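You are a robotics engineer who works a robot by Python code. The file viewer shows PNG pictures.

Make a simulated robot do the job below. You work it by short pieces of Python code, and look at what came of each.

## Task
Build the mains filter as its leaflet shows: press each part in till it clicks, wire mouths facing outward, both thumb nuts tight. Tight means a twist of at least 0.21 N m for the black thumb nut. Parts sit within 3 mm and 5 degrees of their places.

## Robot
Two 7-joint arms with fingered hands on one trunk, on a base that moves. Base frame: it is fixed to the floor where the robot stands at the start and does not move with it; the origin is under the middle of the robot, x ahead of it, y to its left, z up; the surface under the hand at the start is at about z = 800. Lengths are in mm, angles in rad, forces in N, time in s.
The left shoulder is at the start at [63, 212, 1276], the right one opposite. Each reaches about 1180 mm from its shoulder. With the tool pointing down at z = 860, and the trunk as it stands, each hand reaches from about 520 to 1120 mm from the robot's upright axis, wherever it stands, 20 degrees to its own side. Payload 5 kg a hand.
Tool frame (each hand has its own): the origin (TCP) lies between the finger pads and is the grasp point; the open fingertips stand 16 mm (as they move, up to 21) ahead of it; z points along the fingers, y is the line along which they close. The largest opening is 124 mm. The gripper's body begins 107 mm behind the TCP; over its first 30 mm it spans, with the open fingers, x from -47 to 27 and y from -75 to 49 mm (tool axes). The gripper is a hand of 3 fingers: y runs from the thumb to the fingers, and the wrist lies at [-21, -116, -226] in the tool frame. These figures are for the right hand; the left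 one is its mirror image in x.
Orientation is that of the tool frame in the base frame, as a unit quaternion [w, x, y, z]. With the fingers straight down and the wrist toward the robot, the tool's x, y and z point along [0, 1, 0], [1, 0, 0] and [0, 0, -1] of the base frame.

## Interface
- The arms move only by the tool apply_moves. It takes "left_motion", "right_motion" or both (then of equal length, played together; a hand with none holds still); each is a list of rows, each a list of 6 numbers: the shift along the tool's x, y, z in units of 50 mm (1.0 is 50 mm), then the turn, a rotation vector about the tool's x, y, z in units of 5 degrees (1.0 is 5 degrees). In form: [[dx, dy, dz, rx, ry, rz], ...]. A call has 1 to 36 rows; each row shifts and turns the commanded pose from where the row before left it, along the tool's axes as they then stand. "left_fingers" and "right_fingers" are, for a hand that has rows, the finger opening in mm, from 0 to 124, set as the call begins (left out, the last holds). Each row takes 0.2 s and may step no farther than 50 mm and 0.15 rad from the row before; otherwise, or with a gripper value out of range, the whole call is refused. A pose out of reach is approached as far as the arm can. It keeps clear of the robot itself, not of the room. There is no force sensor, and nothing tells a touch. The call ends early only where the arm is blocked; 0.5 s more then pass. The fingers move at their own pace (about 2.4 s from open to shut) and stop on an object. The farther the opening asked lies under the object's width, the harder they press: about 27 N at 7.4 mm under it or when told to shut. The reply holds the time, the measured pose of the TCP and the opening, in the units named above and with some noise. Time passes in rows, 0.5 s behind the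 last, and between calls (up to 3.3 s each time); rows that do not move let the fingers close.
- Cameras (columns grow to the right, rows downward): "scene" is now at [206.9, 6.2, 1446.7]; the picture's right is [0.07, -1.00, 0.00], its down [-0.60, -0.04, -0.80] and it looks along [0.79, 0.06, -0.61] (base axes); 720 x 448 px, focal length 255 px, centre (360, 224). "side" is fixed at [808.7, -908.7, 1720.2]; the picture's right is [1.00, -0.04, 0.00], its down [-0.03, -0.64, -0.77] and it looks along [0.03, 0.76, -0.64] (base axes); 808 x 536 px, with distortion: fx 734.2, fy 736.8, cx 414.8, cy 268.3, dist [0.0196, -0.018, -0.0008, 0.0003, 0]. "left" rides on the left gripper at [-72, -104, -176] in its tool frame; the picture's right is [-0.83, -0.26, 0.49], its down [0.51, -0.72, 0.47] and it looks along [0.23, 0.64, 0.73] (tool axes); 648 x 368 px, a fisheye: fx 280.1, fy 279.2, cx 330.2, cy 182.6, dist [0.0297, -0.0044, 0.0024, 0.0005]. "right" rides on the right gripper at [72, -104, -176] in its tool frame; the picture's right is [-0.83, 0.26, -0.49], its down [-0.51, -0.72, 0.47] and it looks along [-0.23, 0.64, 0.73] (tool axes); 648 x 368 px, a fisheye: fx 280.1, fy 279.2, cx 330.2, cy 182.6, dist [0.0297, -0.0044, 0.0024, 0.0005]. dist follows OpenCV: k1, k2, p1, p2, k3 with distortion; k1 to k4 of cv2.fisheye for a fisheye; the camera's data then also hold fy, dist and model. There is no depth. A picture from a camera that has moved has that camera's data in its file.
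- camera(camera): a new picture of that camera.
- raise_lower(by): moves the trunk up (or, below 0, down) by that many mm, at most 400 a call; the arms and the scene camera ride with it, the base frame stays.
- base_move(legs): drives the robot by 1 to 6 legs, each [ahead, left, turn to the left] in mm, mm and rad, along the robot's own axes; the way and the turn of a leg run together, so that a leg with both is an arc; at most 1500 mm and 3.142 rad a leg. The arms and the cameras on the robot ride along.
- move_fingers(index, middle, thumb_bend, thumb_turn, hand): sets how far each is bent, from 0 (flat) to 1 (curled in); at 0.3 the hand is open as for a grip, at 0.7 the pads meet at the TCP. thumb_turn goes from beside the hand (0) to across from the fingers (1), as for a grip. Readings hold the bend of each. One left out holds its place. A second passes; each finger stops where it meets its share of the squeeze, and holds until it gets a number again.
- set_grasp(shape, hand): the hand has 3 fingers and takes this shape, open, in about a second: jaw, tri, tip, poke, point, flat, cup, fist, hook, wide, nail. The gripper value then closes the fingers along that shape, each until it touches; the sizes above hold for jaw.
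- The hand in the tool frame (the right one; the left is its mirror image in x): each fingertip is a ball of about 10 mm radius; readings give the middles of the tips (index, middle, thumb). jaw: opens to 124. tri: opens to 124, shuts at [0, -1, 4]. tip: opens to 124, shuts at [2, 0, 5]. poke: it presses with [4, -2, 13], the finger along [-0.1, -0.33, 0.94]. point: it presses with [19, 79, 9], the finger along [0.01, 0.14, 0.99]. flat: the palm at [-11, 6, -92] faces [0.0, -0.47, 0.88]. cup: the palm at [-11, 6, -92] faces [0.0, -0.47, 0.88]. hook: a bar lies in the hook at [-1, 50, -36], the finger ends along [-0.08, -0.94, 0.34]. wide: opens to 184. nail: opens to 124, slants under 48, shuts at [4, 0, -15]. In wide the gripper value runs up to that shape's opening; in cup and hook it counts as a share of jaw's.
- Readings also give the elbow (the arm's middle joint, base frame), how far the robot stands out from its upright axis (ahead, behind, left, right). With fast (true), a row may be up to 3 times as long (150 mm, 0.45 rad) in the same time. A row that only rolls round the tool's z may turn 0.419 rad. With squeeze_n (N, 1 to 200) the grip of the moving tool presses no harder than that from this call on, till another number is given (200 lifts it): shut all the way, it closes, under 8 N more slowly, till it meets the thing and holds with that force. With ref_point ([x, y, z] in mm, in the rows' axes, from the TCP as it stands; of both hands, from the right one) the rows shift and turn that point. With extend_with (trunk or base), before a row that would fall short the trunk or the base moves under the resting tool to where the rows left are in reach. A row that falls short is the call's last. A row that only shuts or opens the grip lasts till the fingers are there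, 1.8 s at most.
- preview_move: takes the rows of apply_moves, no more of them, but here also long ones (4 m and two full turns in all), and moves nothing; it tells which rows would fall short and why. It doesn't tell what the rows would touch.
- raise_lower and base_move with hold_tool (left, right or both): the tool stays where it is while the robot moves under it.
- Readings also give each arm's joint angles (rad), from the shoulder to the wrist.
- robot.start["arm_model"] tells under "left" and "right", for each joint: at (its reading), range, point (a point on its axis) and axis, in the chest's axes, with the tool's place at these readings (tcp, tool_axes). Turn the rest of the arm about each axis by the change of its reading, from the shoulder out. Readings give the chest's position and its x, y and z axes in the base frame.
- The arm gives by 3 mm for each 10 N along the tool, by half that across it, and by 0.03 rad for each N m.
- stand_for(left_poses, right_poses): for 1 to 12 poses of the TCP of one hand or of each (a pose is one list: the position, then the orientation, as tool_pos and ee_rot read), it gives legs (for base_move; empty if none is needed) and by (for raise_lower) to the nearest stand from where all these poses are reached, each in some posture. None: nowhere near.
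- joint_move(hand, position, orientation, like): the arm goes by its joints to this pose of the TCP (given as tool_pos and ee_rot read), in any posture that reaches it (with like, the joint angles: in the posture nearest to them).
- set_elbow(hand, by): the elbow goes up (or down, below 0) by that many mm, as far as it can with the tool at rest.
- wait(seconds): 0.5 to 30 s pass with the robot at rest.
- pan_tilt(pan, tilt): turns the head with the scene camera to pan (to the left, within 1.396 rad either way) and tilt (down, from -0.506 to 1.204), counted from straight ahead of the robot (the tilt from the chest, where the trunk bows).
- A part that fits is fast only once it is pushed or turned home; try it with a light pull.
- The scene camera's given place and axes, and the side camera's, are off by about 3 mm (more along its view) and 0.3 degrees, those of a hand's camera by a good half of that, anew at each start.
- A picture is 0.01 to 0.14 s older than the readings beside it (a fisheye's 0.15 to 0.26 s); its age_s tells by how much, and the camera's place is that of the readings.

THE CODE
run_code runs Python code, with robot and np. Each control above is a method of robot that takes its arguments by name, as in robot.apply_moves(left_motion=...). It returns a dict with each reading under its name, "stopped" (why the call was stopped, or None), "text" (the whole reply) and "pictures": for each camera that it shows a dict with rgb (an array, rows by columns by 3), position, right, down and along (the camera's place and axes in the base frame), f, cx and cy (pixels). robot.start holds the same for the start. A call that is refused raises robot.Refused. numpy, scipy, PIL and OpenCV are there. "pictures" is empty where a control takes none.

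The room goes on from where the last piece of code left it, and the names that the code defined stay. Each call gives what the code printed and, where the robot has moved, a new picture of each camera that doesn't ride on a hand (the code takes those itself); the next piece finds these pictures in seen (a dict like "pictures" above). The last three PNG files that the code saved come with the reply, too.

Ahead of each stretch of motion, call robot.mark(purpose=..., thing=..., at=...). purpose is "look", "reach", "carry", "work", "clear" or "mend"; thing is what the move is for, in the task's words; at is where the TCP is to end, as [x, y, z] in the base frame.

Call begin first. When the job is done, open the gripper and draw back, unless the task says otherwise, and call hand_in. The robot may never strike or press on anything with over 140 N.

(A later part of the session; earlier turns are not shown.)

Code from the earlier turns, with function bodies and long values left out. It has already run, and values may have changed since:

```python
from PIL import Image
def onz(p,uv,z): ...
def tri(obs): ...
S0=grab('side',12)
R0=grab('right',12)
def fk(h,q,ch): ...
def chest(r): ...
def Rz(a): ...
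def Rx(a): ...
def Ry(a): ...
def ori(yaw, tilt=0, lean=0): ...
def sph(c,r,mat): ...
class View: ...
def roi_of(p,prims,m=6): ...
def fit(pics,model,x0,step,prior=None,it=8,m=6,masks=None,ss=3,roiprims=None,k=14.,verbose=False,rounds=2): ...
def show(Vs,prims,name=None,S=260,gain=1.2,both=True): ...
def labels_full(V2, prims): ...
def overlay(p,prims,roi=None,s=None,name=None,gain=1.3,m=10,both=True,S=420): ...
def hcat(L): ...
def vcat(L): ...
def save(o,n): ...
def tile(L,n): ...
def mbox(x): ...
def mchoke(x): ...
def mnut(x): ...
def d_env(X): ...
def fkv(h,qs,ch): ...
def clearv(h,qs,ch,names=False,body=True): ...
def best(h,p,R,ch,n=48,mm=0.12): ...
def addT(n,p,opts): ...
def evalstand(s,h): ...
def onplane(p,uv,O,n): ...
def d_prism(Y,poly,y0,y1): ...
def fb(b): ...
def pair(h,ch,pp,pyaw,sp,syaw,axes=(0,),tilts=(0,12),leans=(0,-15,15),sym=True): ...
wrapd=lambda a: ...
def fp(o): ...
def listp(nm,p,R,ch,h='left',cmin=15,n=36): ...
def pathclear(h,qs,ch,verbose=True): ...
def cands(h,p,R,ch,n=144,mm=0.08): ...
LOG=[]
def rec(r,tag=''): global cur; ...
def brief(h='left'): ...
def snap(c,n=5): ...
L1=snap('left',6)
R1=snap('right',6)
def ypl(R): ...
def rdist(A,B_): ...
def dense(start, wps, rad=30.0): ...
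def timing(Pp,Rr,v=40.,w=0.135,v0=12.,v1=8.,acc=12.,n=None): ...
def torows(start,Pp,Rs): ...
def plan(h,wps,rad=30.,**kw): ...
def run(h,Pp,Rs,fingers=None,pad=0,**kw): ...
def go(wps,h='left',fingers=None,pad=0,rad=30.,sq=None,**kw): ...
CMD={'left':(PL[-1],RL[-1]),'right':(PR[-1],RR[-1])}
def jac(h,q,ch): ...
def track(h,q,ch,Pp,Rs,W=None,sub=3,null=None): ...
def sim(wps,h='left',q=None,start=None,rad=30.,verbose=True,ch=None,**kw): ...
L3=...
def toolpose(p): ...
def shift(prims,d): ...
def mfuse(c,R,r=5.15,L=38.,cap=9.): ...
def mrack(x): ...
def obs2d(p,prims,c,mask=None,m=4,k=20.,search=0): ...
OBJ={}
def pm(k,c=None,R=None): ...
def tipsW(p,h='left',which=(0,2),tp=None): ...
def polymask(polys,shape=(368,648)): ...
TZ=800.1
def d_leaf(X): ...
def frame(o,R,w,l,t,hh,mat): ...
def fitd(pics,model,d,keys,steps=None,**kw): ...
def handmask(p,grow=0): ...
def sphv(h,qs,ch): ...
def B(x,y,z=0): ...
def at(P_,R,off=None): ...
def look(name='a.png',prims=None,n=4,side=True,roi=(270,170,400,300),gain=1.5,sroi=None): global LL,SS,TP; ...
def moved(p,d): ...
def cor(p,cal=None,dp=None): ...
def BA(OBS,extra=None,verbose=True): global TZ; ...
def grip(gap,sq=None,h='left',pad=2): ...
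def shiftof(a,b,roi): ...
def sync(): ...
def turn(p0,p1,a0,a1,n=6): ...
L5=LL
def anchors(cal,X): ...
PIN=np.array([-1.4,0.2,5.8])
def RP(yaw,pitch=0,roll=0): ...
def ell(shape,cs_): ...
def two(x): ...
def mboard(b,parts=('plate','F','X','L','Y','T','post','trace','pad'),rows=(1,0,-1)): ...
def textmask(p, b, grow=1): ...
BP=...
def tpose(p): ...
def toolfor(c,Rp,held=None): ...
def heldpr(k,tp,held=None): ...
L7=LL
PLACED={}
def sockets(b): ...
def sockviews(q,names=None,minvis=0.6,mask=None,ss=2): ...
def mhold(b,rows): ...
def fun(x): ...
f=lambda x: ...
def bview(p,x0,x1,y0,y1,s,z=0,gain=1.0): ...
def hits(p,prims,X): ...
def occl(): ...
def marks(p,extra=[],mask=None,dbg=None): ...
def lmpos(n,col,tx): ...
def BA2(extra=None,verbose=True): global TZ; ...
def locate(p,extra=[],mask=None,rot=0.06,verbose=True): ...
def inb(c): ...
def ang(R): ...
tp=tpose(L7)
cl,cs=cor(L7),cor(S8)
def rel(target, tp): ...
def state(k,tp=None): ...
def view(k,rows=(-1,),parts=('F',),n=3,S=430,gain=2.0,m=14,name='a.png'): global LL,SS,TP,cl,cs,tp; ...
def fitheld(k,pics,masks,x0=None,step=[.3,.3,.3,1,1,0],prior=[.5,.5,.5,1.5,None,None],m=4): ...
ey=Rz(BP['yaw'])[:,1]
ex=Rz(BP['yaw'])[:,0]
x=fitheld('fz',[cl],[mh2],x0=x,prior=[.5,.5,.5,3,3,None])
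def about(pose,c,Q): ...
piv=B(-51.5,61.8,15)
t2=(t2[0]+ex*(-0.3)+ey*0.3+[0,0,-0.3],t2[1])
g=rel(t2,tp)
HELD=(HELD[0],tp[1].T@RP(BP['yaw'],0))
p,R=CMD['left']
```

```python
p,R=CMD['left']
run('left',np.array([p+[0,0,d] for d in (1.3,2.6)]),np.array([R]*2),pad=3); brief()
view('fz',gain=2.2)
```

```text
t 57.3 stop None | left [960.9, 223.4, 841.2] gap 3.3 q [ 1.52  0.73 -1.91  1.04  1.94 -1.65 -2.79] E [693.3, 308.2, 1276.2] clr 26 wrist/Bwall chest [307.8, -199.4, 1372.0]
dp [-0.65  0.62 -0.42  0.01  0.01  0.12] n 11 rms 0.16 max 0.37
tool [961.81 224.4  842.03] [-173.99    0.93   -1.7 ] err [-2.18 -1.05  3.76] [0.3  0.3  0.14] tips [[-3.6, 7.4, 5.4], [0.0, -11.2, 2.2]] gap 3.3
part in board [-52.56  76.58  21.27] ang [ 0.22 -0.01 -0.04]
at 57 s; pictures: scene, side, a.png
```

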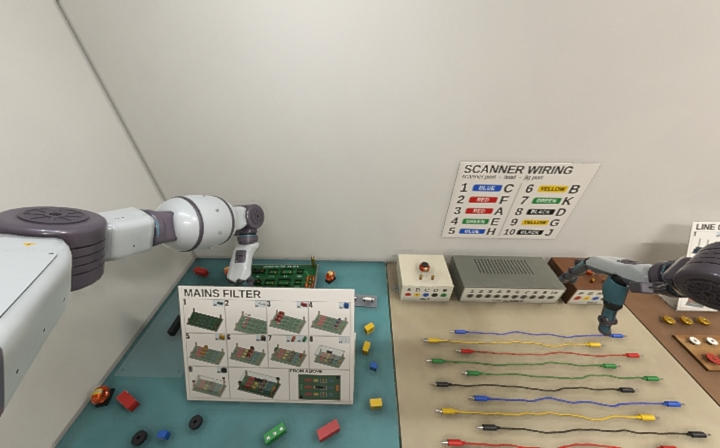

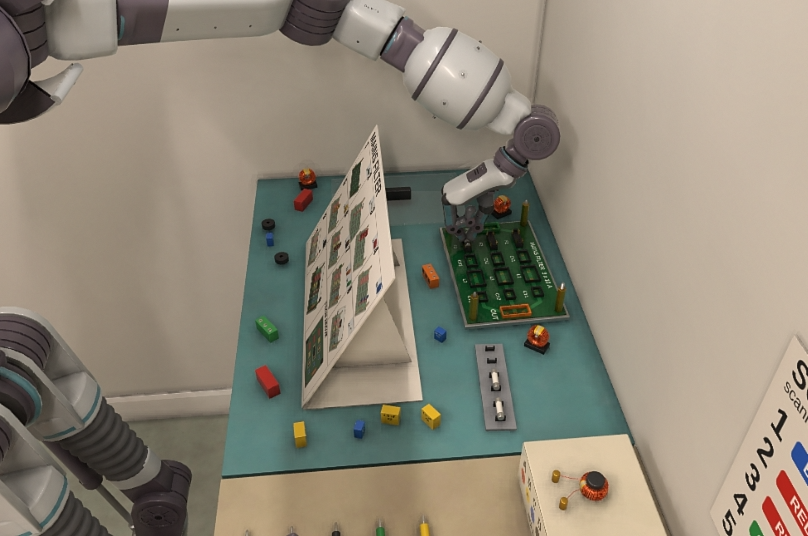

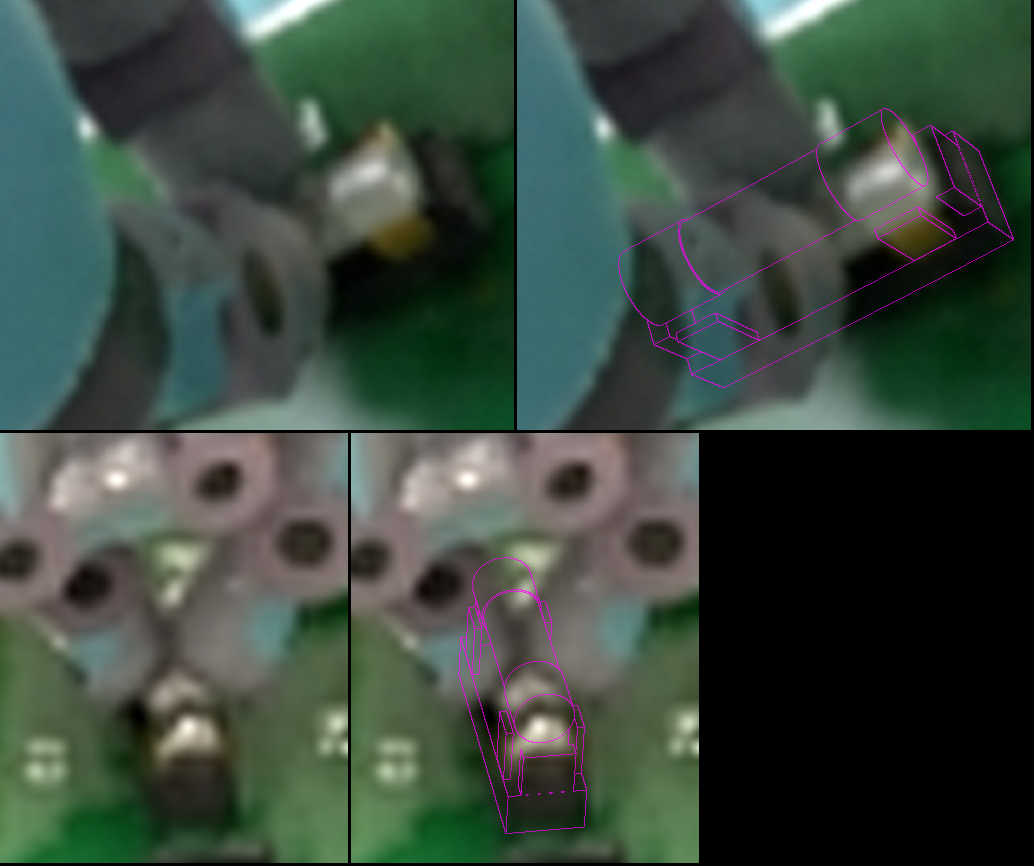

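```python
PLACED['F3']=mfuse(B(-52,76,13.3),Rz(BP['yaw']))
def refit(k,pics,masks=None,zfix=True,m=4):
    o=OBJ[k]; x,s_,Vs=fit(pics,lambda x:pm(k,x[:3],Rz(x[3])),[*o['c'],o['yaw']],[.3,.3,0 if zfix else .4,1],masks=masks,m=m)
    print(k,'was',o['c'],round(o['yaw'],1),'now',x); o['c']=x[:3]; o['yaw']=x[3]
print(OBJ['fz2']['c'],TZ)
for k in ('fz2','fz3'): OBJ[k]['c'][2]=817.0; refit(k,[cs])
d=OBJ['fz2']['c']-OBJ['fz3']['c']; ry=np.degrees(np.arctan2(-d[0],d[1])); print('rack yaw',ry)
CMD['left']=(CMD['left'][0]+[-1.4,-1.1,1.0],Rz(0.15)@CMD['left'][1]@Rx(0.3))
PINF=np.array([-1.6,-2.2,5.8])
g=at(OBJ['fz2']['c']+[0,0,1.2],ori(ry-180+8.5,1.0),PINF); print(g[0])
w=[(CMD['left'][0]+[0,-5,75],CMD['left'][1]),(g[0]+[0,25,92],g[1]),g]
qa,c,mg=sim(w,rad=40)
t2=at(B(0,76,30),ori(BP['yaw']+9,0),PINF)
w2=[(g[0]+[0,0,80],g[1])]+turn(g[0]+[0,0,95],t2[0]+[0,0,75],(ry-171.5,1,0),(BP['yaw']+9,0,0))+[t2]
qb,c,mg=sim(w2,q=qa[-1],start=g); print(qb[::4]); print(c.round(0))
```

```text
[ 977.19 -125.43  816.83] 801.9014147031141
fz2 was [ 977.19 -125.43  817.  ] 1.4 now [ 976.89 -125.08  817.     -0.58]
fz3 was [ 978.58 -185.83  817.  ] 1.4 now [ 975.87 -184.92  817.     -1.11]
rack yaw -0.9692886631000979
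[ 974.81 -126.97  823.96]
rows 14 minclr 23 wrist/Bwall @9 [974. -74. 915.] | end clr 25 wrist/Bwall | margin 0.22 @0 | dq 0.07 err 0.0 | qend [ 1.48  0.29 -1.86  1.02  2.02 -1.56 -2.35]
rows 30 minclr -0 elbow/Lwall @25 [1015.  214.  926.] | end clr 15 elbow/Lwall | margin 0.36 @21 | dq 0.30 err 0.0 | qend [ 1.63  1.06 -2.06  1.65  0.66 -0.71  1.43]
[[ 1.5   0.3  -1.86  1.05  2.03 -1.57 -2.33]
 [ 1.57  0.47 -1.8   1.2   2.13 -1.5  -2.05]
 [ 1.57  0.66 -1.78  1.31  2.18 -1.26 -1.71]
 [ 1.58  0.84 -1.8   1.44  2.17 -0.96 -1.34]
 [ 1.64  0.99 -1.91  1.57  2.02 -0.64 -0.84]
 [ 1.83  1.05 -2.17  1.68  1.52 -0.4   0.06]
 [ 1.79  1.11 -2.11  1.74  0.9  -0.6   1.  ]
 [ 1.65  1.07 -2.06  1.67  0.68 -0.73  1.41]]
[25. 24. 22. 21. 21. 24. 28. 34. 41. 50. 60. 71. 83. 75. 61. 50. 39. 31. 24. 20. 16. 13.  8.  4.  1. -0.  0.  7. 12. 15.]
at 57 s; pictures: none, as the robot has not moved
```

```python
CHR=chest(cur); BASE=np.array(cur['robot x, y, heading'][:2])
def chat(dx,dy,dh=0,dz=0):
    b=np.r_[BASE,0]; return (b+[dx,dy,dz]+Rz(dh)@(CHR[0]-b),Rz(dh)@CHR[1])
def byj3(p,R,ch,j3s=(-1.9,-2.1,-2.3)):
    qs,c=cands('left',p,R,ch,144,0.05); m=(qs[:,5]<0)&(qs[:,0]>0)&(qs[:,2]<0) if len(qs) else []
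    if not len(qs) or not m.any(): return '      --      '
    qs=qs[m]; c=c[m]; o=[]
    for j in j3s:
        i=np.abs(qs[:,2]-j).argmin(); o.append('%3.0f'%c[i] if abs(qs[i,2]-j)<0.06 else '  -')
    return '/'.join(o)+' %.1f'%qs[i,3]
KP={'fz3':(np.array([976,-185,824]),ori(-172,1)),'F3r':(B(-52,76,22),ori(-175,1)),'F2':(B(0,76,19),ori(14,0)),'F2hi':(B(0,76,100),ori(0,0)),'F1':(B(52,76,19),ori(14,0)),'X2':(B(0,24,22),ori(5,0)),'X3':(B(-52,24,22),ori(-175,0)),'red3':(np.array([1055,462,825]),ori(-13,0,-20)),'IN':(B(0,124,22),ori(-85,0))}
print(' '*18+''.join('%-17s'%k for k in KP))
for s in [(0,0,0),(0,-50,0),(0,-90,0),(-25,-40,0),(0,-20,-10),(0,-60,-10),(0,-60,0,-60)]:
    ch=chat(*s); print('%-18s'%(s,)+'  '.join(byj3(p,R,ch) for p,R in KP.values()))
```

```text
fz3              F3r              F2               F2hi             F1               X2               X3               red3             IN               
(0, 0, 0)          26/ 27/ 29 1.0   25/ 26/ 27 1.0   -2/  8/ 19 1.6   -8/ -5/  4 1.7   10/ 22/ 29 1.5   -7/  7/ 20 1.7   18/ 19/ 20 1.1  -12/ -9/ -4 1.2   38/ 42/ 46 1.0
(0, -50, 0)        27/ 28/ 29 1.0   27/ 28/ 28 1.0   -1/  6/ 17 1.6   32/ 35/ 43 1.6    5/ 18/ 29 1.4   -6/  7/ 19 1.6   20/ 20/ 21 1.0   10/ 12/ 15 1.1   59/ 62/  - 0.8
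(0, -90, 0)        27/ 28/ 30 1.0    -/  -/  - 0.9   -1/  6/ 13 1.5   65/ 65/ 63 1.6    3/ 15/ 27 1.4   -0/  7/ 19 1.6   21/ 22/ 22 0.9   17/ 18/ 19 0.9   57/ 64/  - 0.6
(-25, -40, 0)      28/ 29/ 30 0.9   28/ 28/  - 0.9   -2/  5/ 15 1.5   35/ 39/ 45 1.6    3/ 15/ 26 1.4   -3/  5/ 17 1.5   20/ 21/ 22 0.9   12/ 14/ 18 1.0   64/ 65/  - 0.7
(0, -20, -10)      25/ 26/ 28 1.1   25/ 25/ 26 1.2    6/ 10/ 17 1.7    1/  3/  5 1.8   16/ 25/ 29 1.6   -0/  9/ 18 1.7   18/ 18/ 19 1.2   -6/ -5/ -2 1.2   38/ 42/ 45 1.0
(0, -60, -10)      26/ 27/ 28 1.2   26/ 27/ 28 1.1    5/  8/ 16 1.7   35/ 36/ 38 1.7   13/ 21/ 29 1.5    -/  9/ 17 1.7   19/ 19/ 20 1.1   11/ 13/ 15 1.1   55/ 58/  - 0.9
(0, -60, 0, -60)   26/ 27/ 29 1.1   26/ 27/ 28 1.1  -11/ -4/  4 1.6   33/ 35/ 40 1.7   -7/  2/ 14 1.5  -13/ -4/  5 1.7   19/ 20/ 20 1.1    8/ 10/ 13 1.1   55/ 58/ 61 0.9
at 57 s; pictures: none, as the robot has not moved
```

```python
for i,l in enumerate(LOG[3:],3): print(i,l['clock'],l['tag'],np.array2string(np.array(l['left_joint angles']),precision=3))
def replay(i,wps_fn,**kw):
    a,b=LOG[i-1],LOG[i]; p0,R0_,_,_=fk('left',a['left_joint angles'],chest(a)); p1,R1_,_,_=fk('left',b['left_joint angles'],chest(a))
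    Pp,Rs=timing(*dense((p0,R0_),wps_fn(p0,R0_,p1,R1_),30)); return a,b,Pp,Rs
CASES=[replay(3,lambda p0,R0,p1,R1:[(p1,R1)]),replay(6,lambda p0,R0,p1,R1:[(p1,R1)]),replay(12,lambda p0,R0,p1,R1:[(p1,R1)]),replay(13,lambda p0,R0,p1,R1:[(p1,R1)]),
 replay(15,lambda p0,R0,p1,R1:turn(p0,p1+[0,0,40],ypl(R0),(-178.4,2.5,0))+[(p1,R1)]),replay(19,lambda p0,R0,p1,R1:[(p0+[0,10,68],R0),(p1+[0,-25,68],R1),(p1,R1)])]
for a,b,Pp,Rs in CASES:
    qs=track('left',a['left_joint angles'],chest(a),Pp,Rs); print(b['clock'],len(Pp),'actual-pred',np.array2string(np.array(b['left_joint angles'])-qs[-1],precision=3),'min J3 %.2f'%qs[:,2].min())
```

```text
3 8.1  [ 0.824  0.284 -0.374  1.963  0.248 -1.874  0.506]
4 11.5  [ 1.899  0.787 -1.862  1.96   0.963 -1.197  1.414]
5 12.9  [ 2.129  0.709 -2.159  1.96   1.03  -1.03   1.534]
6 15.1 rows [ 1.791  0.583 -2.166  1.628  1.127 -0.873  1.368]
7 16.1 rows [ 1.691  0.552 -2.169  1.55   0.991 -0.815  1.443]
8 16.6  [ 1.691  0.553 -2.169  1.553  0.981 -0.815  1.45 ]
9 18.2 rows [ 1.698  0.552 -2.18   1.559  0.969 -0.81   1.468]
10 19.7 rows [ 1.712  0.56  -2.173  1.573  0.981 -0.822  1.459]
11 26.1 rows [ 1.689  0.564 -2.178  1.564  0.899 -0.778  1.475]
12 27.4 rows [ 1.667  0.565 -2.122  1.522  1.023 -0.808  1.34 ]
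13 28.8 rows [ 1.747  0.641 -2.1    1.689  0.963 -0.894  1.405]
14 30.4  [ 1.747  0.641 -2.1    1.688  0.965 -0.892  1.403]
15 36.2 rows [ 1.515  0.382 -1.868  1.093  1.974 -1.607 -2.457]
16 37.3 rows [ 1.484  0.361 -1.864  1.054  1.962 -1.607 -2.48 ]
17 38.8 rows [ 1.484  0.363 -1.864  1.058  1.96  -1.604 -2.478]
18 40.2 rows [ 1.525  0.384 -1.869  1.108  1.983 -1.616 -2.45 ]
19 43.3 rows [ 1.517  0.759 -1.876  1.059  1.993 -1.634 -2.641]
20 44.4 rows [ 1.501  0.749 -1.869  1.033  1.997 -1.63  -2.662]
21 45.9 rows [ 1.494  0.745 -1.868  1.025  1.99  -1.63  -2.676]
22 47.4 rows [ 1.491  0.742 -1.864  1.021  1.988 -1.628 -2.676]
23 49.3 rows [ 1.484  0.738 -1.862  1.011  1.986 -1.628 -2.677]
24 50.8 rows [ 1.501  0.74  -1.885  1.023  2.002 -1.623 -2.677]
25 52.0 rows [ 1.508  0.724 -1.897  1.037  1.93  -1.655 -2.794]
26 54.0 rows [ 1.497  0.717 -1.892  1.023  1.927 -1.651 -2.8  ]
27 55.9 rows [ 1.499  0.724 -1.885  1.033  1.923 -1.655 -2.794]
28 57.3 rows [ 1.522  0.728 -1.908  1.045  1.939 -1.653 -2.791]
8.1 6 actual-pred [-0.001 -0.002  0.002 -0.    -0.002 -0.    -0.002] min J3 -0.38
15.1 8 actual-pred [-0.034  0.021  0.055 -0.    -0.019 -0.035 -0.021] min J3 -2.22
27.4 2 actual-pred [-0.038  0.021  0.063 -0.    -0.02  -0.036 -0.03 ] min J3 -2.19
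28.8 4 actual-pred [-0.009  0.004  0.014 -0.    -0.003 -0.008 -0.007] min J3 -2.12
36.2 26 actual-pred [-0.02   0.006  0.042  0.    -0.033 -0.02   0.009] min J3 -2.24
43.3 12 actual-pred [-0.004  0.001  0.007  0.    -0.005 -0.003  0.001] min J3 -1.88
at 57 s; pictures: none, as the robot has not moved
```

```python
cS=cor(S0)
tr=tri([(cS,(394.5,277)),(cor(R0),(320.5,52)),(cor(L1),(1440/2.4,534/2.4)),(cor(L5),(194/2.2,80/2.2)),(cor(L7),(100/2.2,313/2.2))]); print(tr)
print(onz(cS,(376.5,124),tr[0][2]), tri([(cS,(302.5,408)),(cor(R0),(215.3,241)),(cor(R1),(92/2.4,765/2.4))]))
print('wall',onz(cS,[(526,166),(258,179),(631,434)],TZ),onz(cor(L1),(529/2.4,672/2.4),TZ),onz(cor(L3),(1015/2.4,85/2.4),TZ))
```

```text
(array([ 816.84, -153.83, 1064.72]), [array([-0. ,  1.1]), array([-0.8,  0.2]), array([-0.6, -0.5]), array([-0.3, -0.1]), array([-0.6, -0.7])])
[[ 794.19  270.39 1064.72]] (array([ 666.62, -162.25,  805.  ]), [array([-0.4,  0.4]), array([ 0. , -0.6]), array([-0.1, -0. ])])
wall [[1134.82  531.73  801.9 ]
 [ 518.93  501.7   801.9 ]
 [1174.67 -230.24  801.9 ]] [[1133.77  532.09  801.9 ]] [[1170.32 -248.06  801.9 ]]
at 57 s; pictures: none, as the robot has not moved
```

```python
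import inspect
WC=np.array([1134.5,532,0.]); LO=np.array([667.,-162,0])
S=snap('side',3); C=snap('scene',3); L=snap('left',3)
Image.fromarray(S['rgb']).resize((1616,1072),Image.LANCZOS).save('a.png')
Image.fromarray(C['rgb']).resize((1440,896),Image.LANCZOS).save('b.png')
Image.fromarray(L['rgb']).resize((1296,736),Image.LANCZOS).save('c.png')
print(cur.keys()); print(ry, PINF, PIN)
```

```text
dict_keys(['stopped', 'text', 'clock', 'left_tool_pos', 'left_ee_rot', 'left_finger_gap', 'left_shape', 'left_bend', 'left_fingertips', 'left_joint angles', 'left_elbow', 'right_tool_pos', 'right_ee_rot', 'right_finger_gap', 'right_shape', 'right_bend', 'right_fingertips', 'right_joint angles', 'right_elbow', "left joints allow a turn about the tool's z of", 'trunk travel left (down, up)', 'robot x, y, heading', 'stands out', 'chest position', 'chest axes', 'head pan, tilt', 'tag', 'cmd'])
-0.9692886631000979 [-1.6 -2.2  5.8] [-1.4  0.2  5.8]
at 57 s; pictures: a.png, b.png, c.png
```

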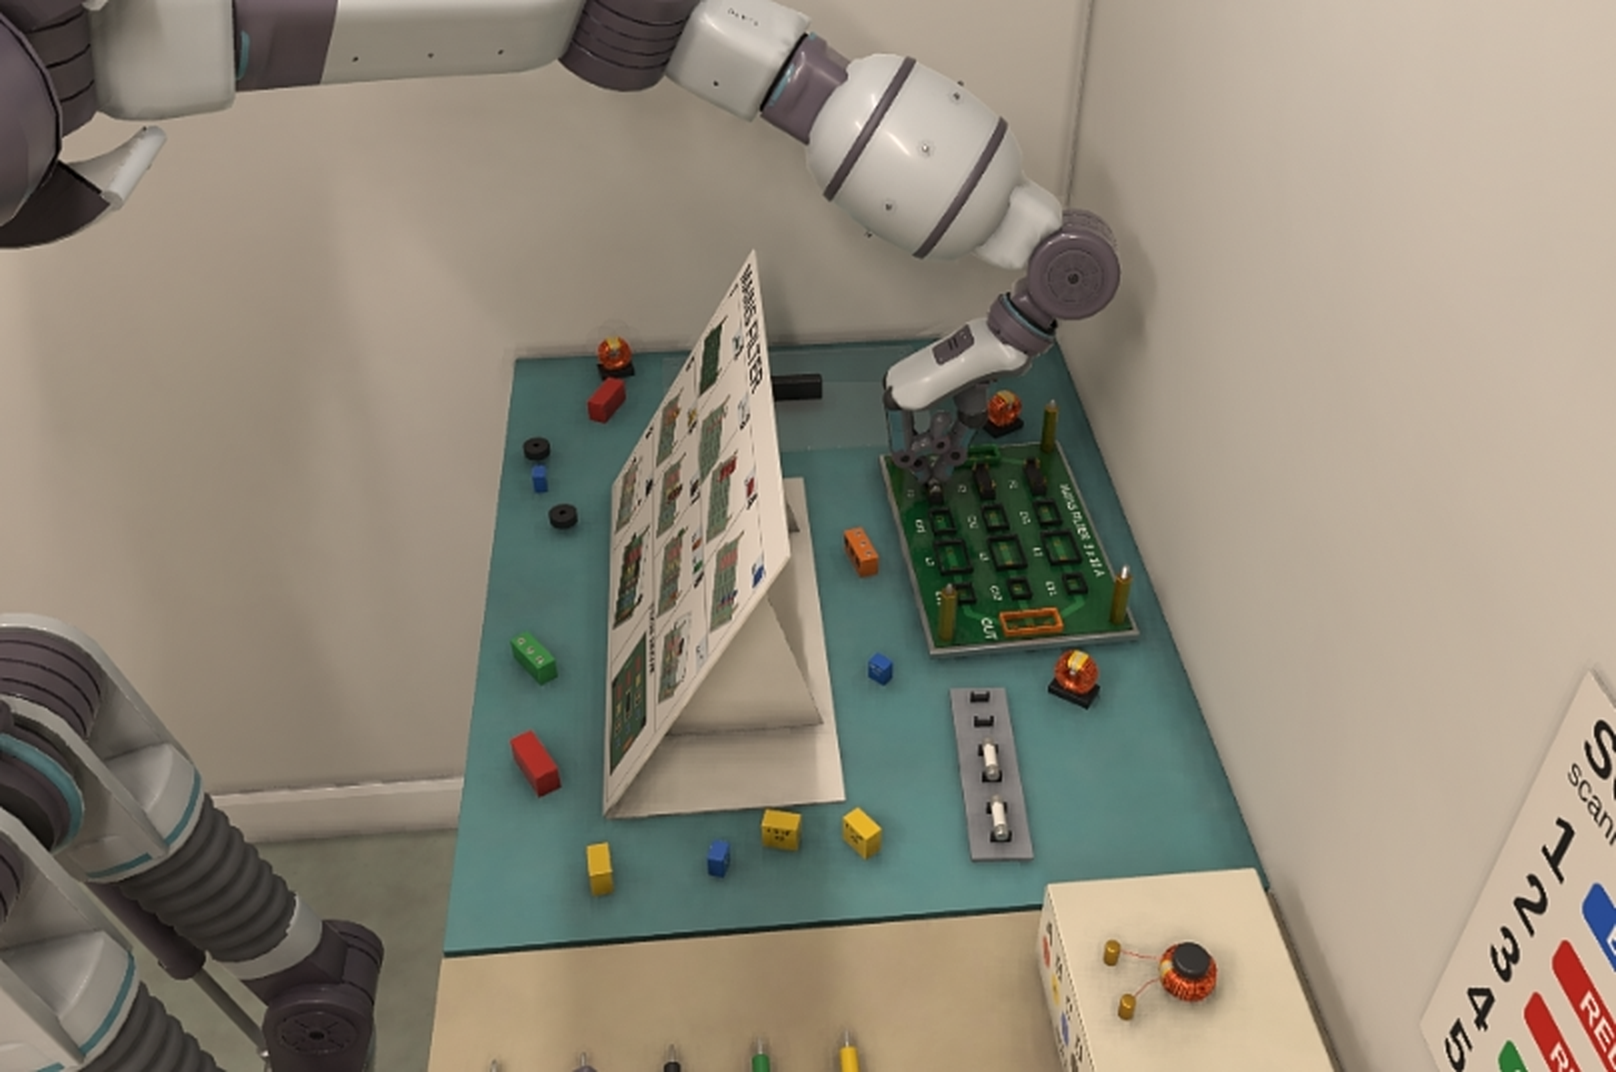

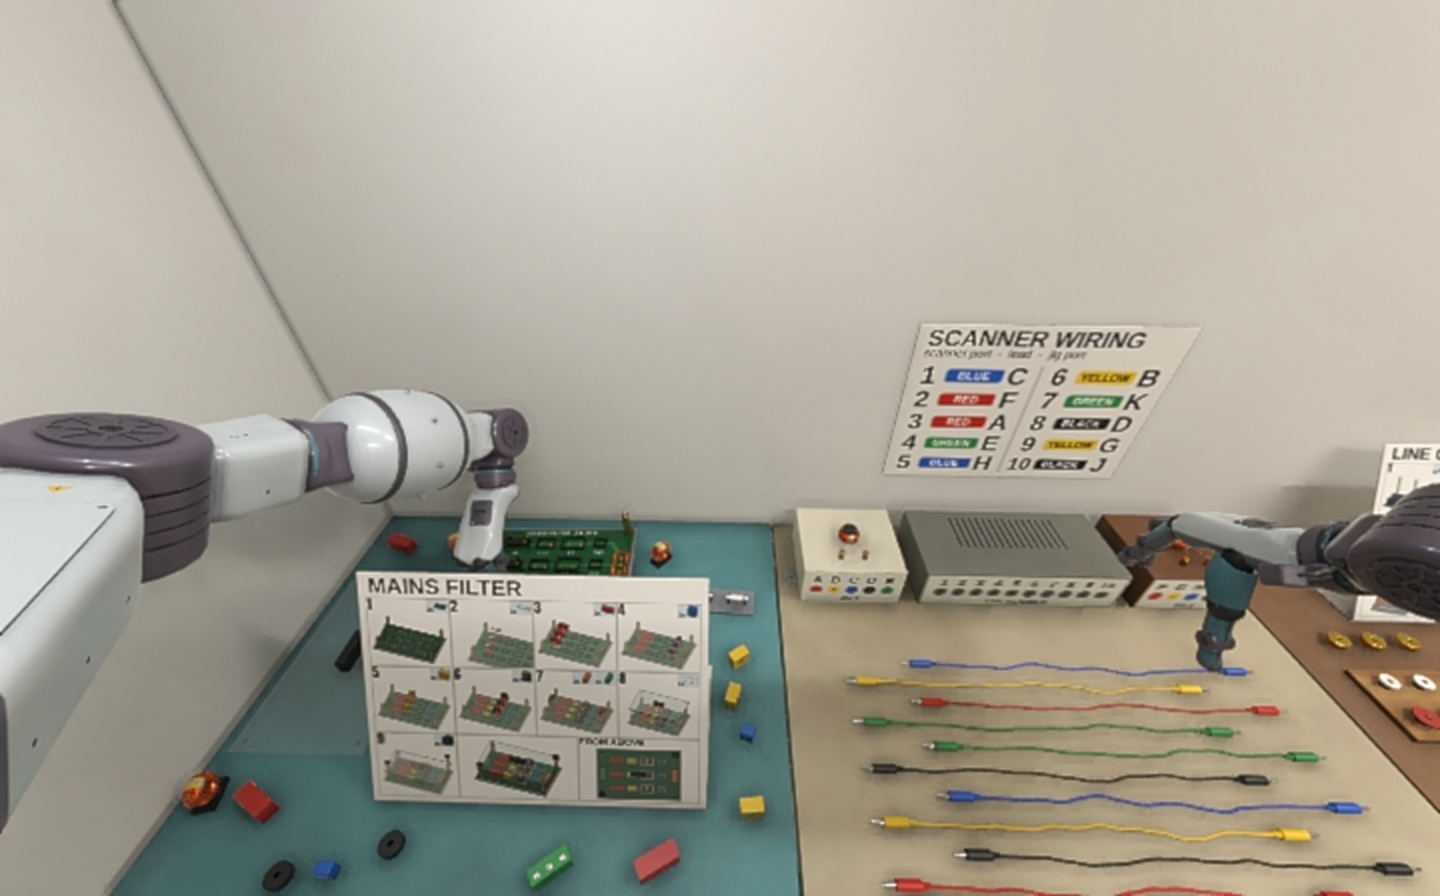

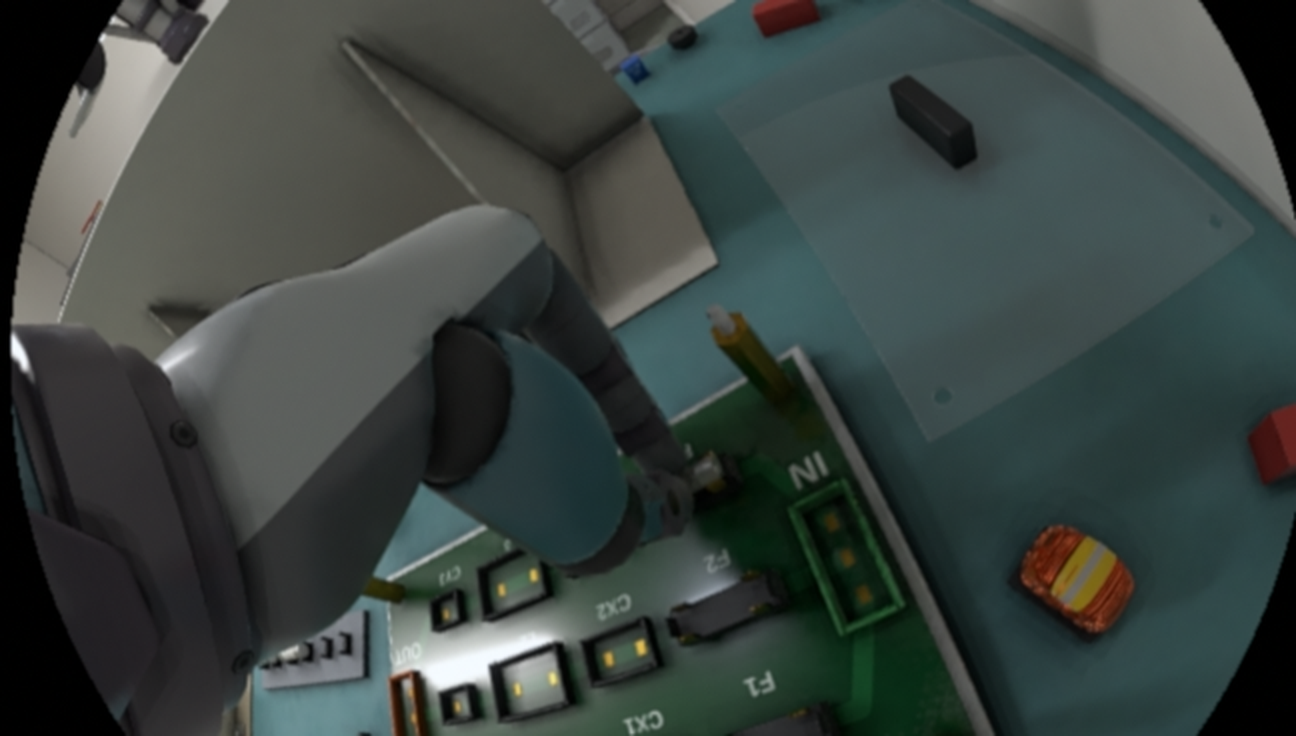

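```python
print(BP)
p0,R0=CMD['left']
q0=np.array(cur['left_joint angles'])
up=(p0+[0,0,75],R0)
qs,c,mg=sim([up])
for dy in (0,-40,-60,-90):
    print('--- dy',dy)
    ch=chat(0,dy); st=(up[0]+[0,dy,0],R0)
    g=at(OBJ['fz2']['c']+[0,0,1.2],ori(ry-180+8.5,1.0),PINF)
    q1,_,_=sim([(g[0]+[0,40,90],g[1]),(g[0]+[0,0,50],g[1]),g],q=qs[-1],start=st,ch=ch)
    tgt=at(B(0,76,13.3+25),ori(14,6),PINF)
    wp=[(g[0]+[0,0,85],g[1])]+turn(g[0]+[0,0,90],tgt[0]+[0,0,65],[ry-180+8.5,1,0],[14,6,0])+[tgt]
    q2,_,_=sim(wp,q=q1[-1],start=g,ch=ch)
    sim([at(B(0,76,13.3),ori(14,6),PINF)],q=q2[-1],start=tgt,ch=ch)
```

```text
{'x': 1022.1258591003589, 'y': 155.49002670281465, 'z': 815.5021937303322, 'yaw': 5.204757338461095, 'pw': 188.2528219957405, 'pl': 283.74189114619486, 'pt': 6.0, 'cw': 180.90114635526297, 'cl': 277.7737037524252, 'pitch': 52, 'yF': 76.0, 'yX': 23.9, 'yL': -28.0, 'yY': -79.0, 'yT': 124.0, 'fh': 8, 'ft': 3.0, 'gap': 0.3, 'Lw': 24, 'Ll': 38, 'hw': 13.5, 'hl': 44, 'hh': 8, 'cy': 14.5, 'cs': 6.1, 'ch': 18, 'cl_': 6, 'px': 78.06500212397779, 'py': 126.81645825723528, 'ph': 54.3790545410353, 'pr': 6.0, 'sh': 13.0, 'sr': 2.5, 'gT': 0.3, 'eh': 16, 'et': 2.5, 'ew': 9.0, 'ey': 20.7, 'cb': 6.0}
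rows 4 minclr 22 wrist/Bwall @3 [963. 224. 914.] | end clr 22 wrist/Bwall | margin 0.22 @0 | dq 0.04 err 0.0 | qend [ 1.62  0.79 -1.9   1.16  1.95 -1.72 -2.73]
--- dy 0
rows 13 minclr 19 wrist/Bwall @7 [973. -43. 914.] | end clr 22 wrist/Bwall | margin 0.29 @0 | dq 0.06 err 0.0 | qend [ 1.48  0.29 -1.86  1.02  2.02 -1.56 -2.35]
rows 30 minclr 10 elbow/Lwall @26 [1017.  225.  924.] | end clr 24 elbow/Lwall | margin 0.37 @22 | dq 0.24 err 0.0 | qend [ 1.72  1.02 -2.15  1.6   0.9  -0.7   1.27]
rows 2 minclr 24 bulge/leaflet @1 [1018.  233.  834.] | end clr 24 bulge/leaflet | margin 0.41 @0 | dq 0.02 err 0.0 | qend [ 1.68  1.   -2.15  1.57  0.87 -0.67  1.31]
--- dy -40
rows 12 minclr 20 wrist/Bwall @7 [974. -81. 910.] | end clr 22 wrist/Bwall | margin 0.29 @0 | dq 0.06 err 0.0 | qend [ 1.48  0.35 -1.87  1.05  2.01 -1.56 -2.38]
rows 30 minclr 20 wrist/Bwall @3 [ 977. -108.  911.] | end clr 41 bulge/leaflet | margin 0.38 @23 | dq 0.23 err 0.0 | qend [ 1.73  1.05 -2.17  1.56  0.96 -0.65  1.18]
rows 2 minclr 22 bulge/leaflet @1 [1018.  233.  834.] | end clr 22 bulge/leaflet | margin 0.40 @0 | dq 0.02 err 0.0 | qend [ 1.69  1.03 -2.17  1.52  0.93 -0.61  1.22]
--- dy -60
rows 11 minclr 20 wrist/Bwall @6 [974. -75. 912.] | end clr 23 wrist/Bwall | margin 0.29 @0 | dq 0.06 err 0.0 | qend [ 1.49  0.38 -1.87  1.06  2.01 -1.57 -2.4 ]
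rows 30 minclr 20 wrist/Bwall @3 [ 977. -108.  911.] | end clr 40 bulge/leaflet | margin 0.38 @24 | dq 0.23 err 0.0 | qend [ 1.73  1.07 -2.18  1.53  0.99 -0.62  1.14]
rows 2 minclr 21 bulge/leaflet @1 [1018.  233.  834.] | end clr 21 bulge/leaflet | margin 0.39 @0 | dq 0.02 err 0.0 | qend [ 1.69  1.04 -2.18  1.5   0.96 -0.59  1.17]
--- dy -90
rows 10 minclr 21 wrist/Bwall @5 [974. -71. 913.] | end clr 23 wrist/Bwall | margin 0.29 @0 | dq 0.07 err 0.0 | qend [ 1.49  0.42 -1.87  1.08  2.   -1.57 -2.43]
rows 30 minclr 21 wrist/Bwall @3 [ 977. -108.  911.] | end clr 40 bulge/leaflet | margin 0.37 @29 | dq 0.23 err 0.0 | qend [ 1.74  1.09 -2.19  1.49  1.05 -0.58  1.05]
rows 2 minclr 20 bulge/leaflet @1 [1018.  233.  834.] | end clr 20 bulge/leaflet | margin 0.37 @1 | dq 0.02 err 0.0 | qend [ 1.7   1.06 -2.19  1.45  1.02 -0.55  1.09]
at 57 s; pictures: none, as the robot has not moved
```

```python
robot.mark(purpose='clear',thing='first fuse',at=[float(v) for v in up[0]])
go([up],fingers=24,v1=20)
g=at(OBJ['fz2']['c']+[0,0,1.2],ori(ry-180+8.5,1.0),PINF)
robot.mark(purpose='reach',thing='second fuse',at=[float(v) for v in g[0]])
r=rec(robot.base_move(legs=[[0,-50,0]]),'base'); print(r['text'])
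LL=snap('left',4); TP=toolpose(LL); print(TP[0],ypl(TP[1]),CMD['left'][0],ypl(CMD['left'][1])); brief()
```

```text
clock: 60.2
left_tool_pos: [961.9, 172.6, 915.0]
left_ee_rot: [0.004, 0.742, -0.671, 0.015]
left_finger_gap: 25.8
left_shape: tip
left_bend: [0.62, 0.93, 0.61, 1.0]
left_fingertips: [[-1.5, 21.5, 4.7], [13.2, -4.8, -56.9], [-0.2, -23.5, 2.9]]
left_joint angles: [1.613, 0.791, -1.887, 1.159, 1.946, -1.73, -2.726]
left_elbow: [682.4, 283.8, 1311.1]
right_tool_pos: [851.9, -760.2, 1030.2]
right_ee_rot: [0.002, 0.705, 0.709, 0.0]
right_finger_gap: 123.7
right_shape: jaw
right_bend: [0.3, 0.3, 0.3, 0.97]
right_fingertips: [[9.1, 71.3, 4.3], [-16.1, 72.9, 5.8], [-0.4, -72.2, 1.6]]
right_joint angles: [0.806, 1.646, -0.941, 2.077, -2.087, 0.731, -2.44]
right_elbow: [343.5, -937.8, 1386.6]
trunk travel left (down, up): [-552.0, 11.0]
robot x, y, heading: [313.6, -245.1, -0.001]
stands out: [825.0, 260.0, 612.0, 772.0]
chest position: [307.8, -251.7, 1372.2]
chest axes: [[0.9861, 0.0042, -0.1658], [-0.004, 1.0, 0.0015], [0.1658, -0.0008, 0.9862]]
head pan, tilt: [0.072, 0.651]
[961.74 172.39 917.26] [-174.25    0.94   -1.57] [962.59 224.35 914.27] [-174.13    0.93   -1.84]
t 60.2 stop None | left [961.9, 172.6, 915.0] gap 25.8 q [ 1.61  0.79 -1.89  1.16  1.95 -1.73 -2.73] E [682.4, 283.8, 1311.1] clr 25 wrist/Bwall chest [307.8, -251.7, 1372.2]
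at 60 s; pictures: scene, side
```

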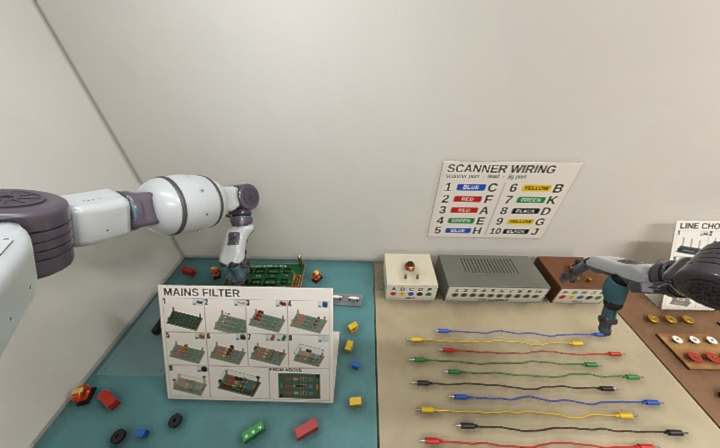

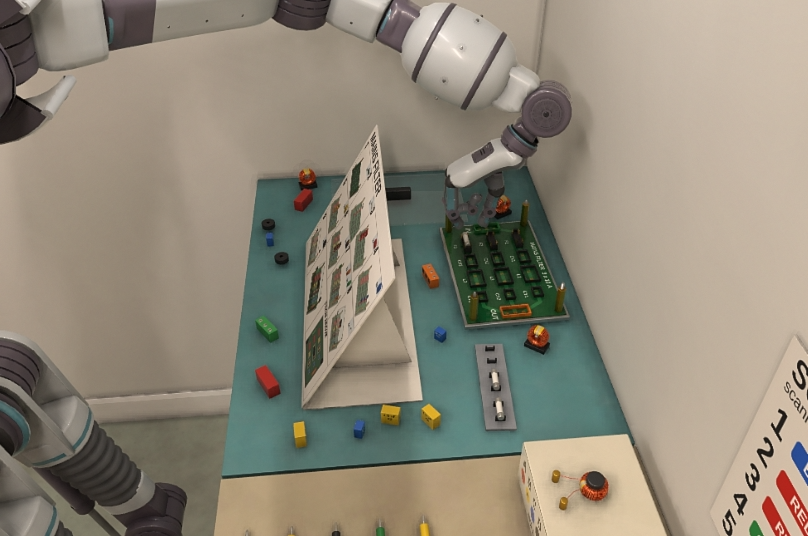

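```python
sync(); BASE=np.array([311.2,-251.3]); CHR=chest(cur)
pre=(g[0]+[0,0,22],g[1])
wp=[(np.array([g[0][0],g[0][1]+45,917]),g[1]),(g[0]+[0,0,60],g[1]),pre]
qs,c,mg=sim(wp)
go(wp,pad=3); brief()
def pin_prims(tp_):
    T=tipsW(LL,tp=tp_); return [sph(T[0],7,'i'),sph(T[1],10.5,'t')]
LL=snap('left',4); SS=snap('side',4); TP=toolpose(LL); print(TP[0],ypl(TP[1]),TP[0]-CMD['left'][0],cur['left_fingertips'])
pr=pm('fz2')+pm('fz3')
cl,cs=cor(LL),cor(SS)
save(vcat([overlay(cl,pr,roi=roi_of(cl,pm('fz2'),40),S=450,gain=1.8),overlay(cs,pr,roi=roi_of(cs,pr,25),S=450,gain=1.5)]),'a.png')
```

```text
rows 11 minclr 20 wrist/Bwall @6 [974. -61. 917.] | end clr 22 wrist/Bwall | margin 0.28 @0 | dq 0.06 err 0.0 | qend [ 1.51  0.39 -1.85  1.1   2.01 -1.58 -2.37]
t 63.1 stop None | left [975.0, -125.7, 842.2] gap 25.8 q [ 1.51  0.38 -1.85  1.09  2.01 -1.58 -2.37] E [767.8, 109.9, 1252.6] clr 23 wrist/Bwall chest [307.5, -248.4, 1371.7]
[ 976.65 -126.74  843.37] [-172.54    0.76   -0.1 ] [ 1.83  0.23 -2.59] [[-1.5, 21.5, 4.7], [13.2, -4.8, -56.9], [-0.2, -23.5, 2.9]]
at 63 s; pictures: scene, side, a.png
```

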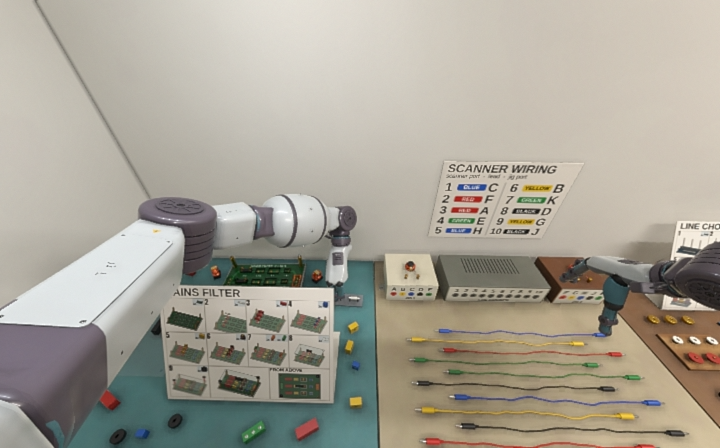

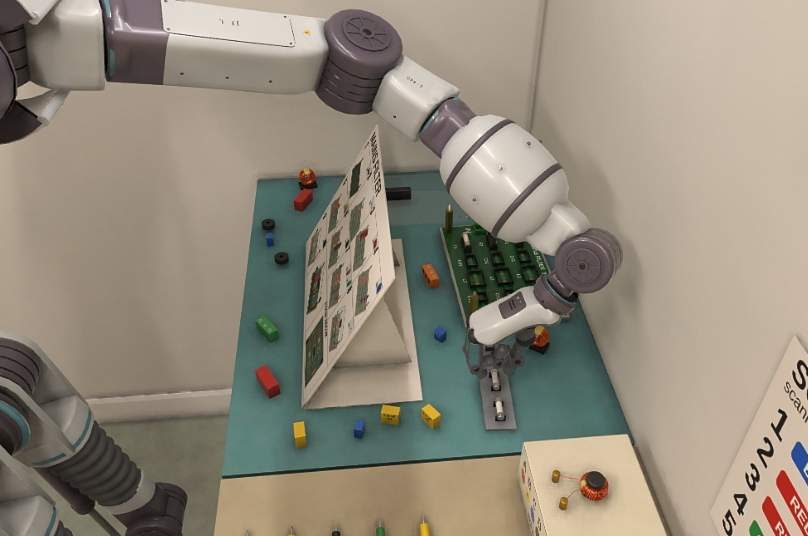

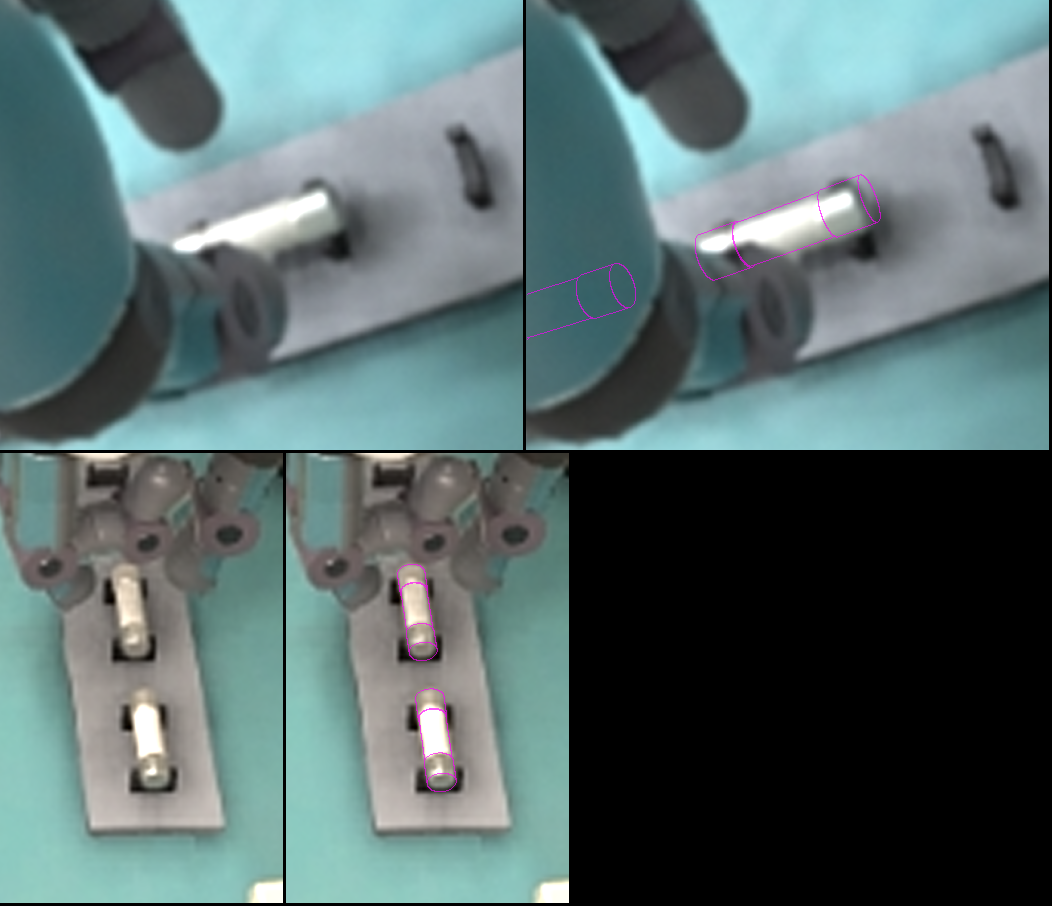

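```python
print([(l['clock'],l['tag'],l['left_finger_gap'],l['left_tool_pos'][2]) for l in LOG[-22:]])
go([rel(g,TP)],v1=4,fingers=20)
r=grip(0,sq=12,pad=2); brief()
LL=snap('left',4); SS=snap('side',4); TP=toolpose(LL); print(TP[0],ypl(TP[1]),'vs goal',TP[0]-g[0],cur['left_fingertips'])
cl,cs=cor(LL),cor(SS); pr=pm('fz2')
save(vcat([overlay(cl,pr,roi=roi_of(cl,pr,25),S=450,gain=1.8),overlay(cs,pr,roi=roi_of(cs,pr,20),S=450,gain=1.5)]),'a.png')
```

```text
[(19.7, 'rows', 0.0, 837.0), (26.1, 'rows', 21.0, 825.3), (27.4, 'rows', 20.1, 825.8), (28.8, 'rows', 23.0, 892.4), (30.4, '', 23.2, 893.9), (36.2, 'rows', 23.2, 844.7), (37.3, 'rows', 23.2, 825.4), (38.8, 'rows', 2.5, 823.8), (40.2, 'rows', 2.0, 849.9), (43.3, 'rows', 1.7, 850.8), (44.4, 'rows', 1.7, 843.7), (45.9, 'rows', 2.2, 839.9), (47.4, 'rows', 2.7, 836.3), (49.3, 'rows', 3.8, 833.7), (50.8, 'rows', 3.2, 839.1), (52.0, 'rows', 2.8, 837.9), (54.0, 'rows', 4.0, 833.5), (55.9, 'rows', 2.7, 834.2), (57.3, 'rows', 3.3, 841.2), (58.6, 'rows', 25.8, 914.8), (60.2, 'base', 25.8, 915.0), (63.1, 'rows', 25.8, 842.2)]
t 66.1 stop None | left [972.7, -127.5, 824.8] gap 6.2 q [ 1.48  0.38 -1.85  1.07  1.99 -1.57 -2.38] E [764.1, 108.3, 1240.6] clr 25 wrist/Bwall chest [307.6, -248.3, 1371.7]
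[ 974.95 -125.32  825.09] [-172.51    1.29   -0.15] vs goal [0.14 1.65 1.13] [[-3.7, 9.1, 4.6], [13.5, -5.5, -68.2], [0.3, -15.6, 3.1]]
at 66 s; pictures: scene, side, a.png
```

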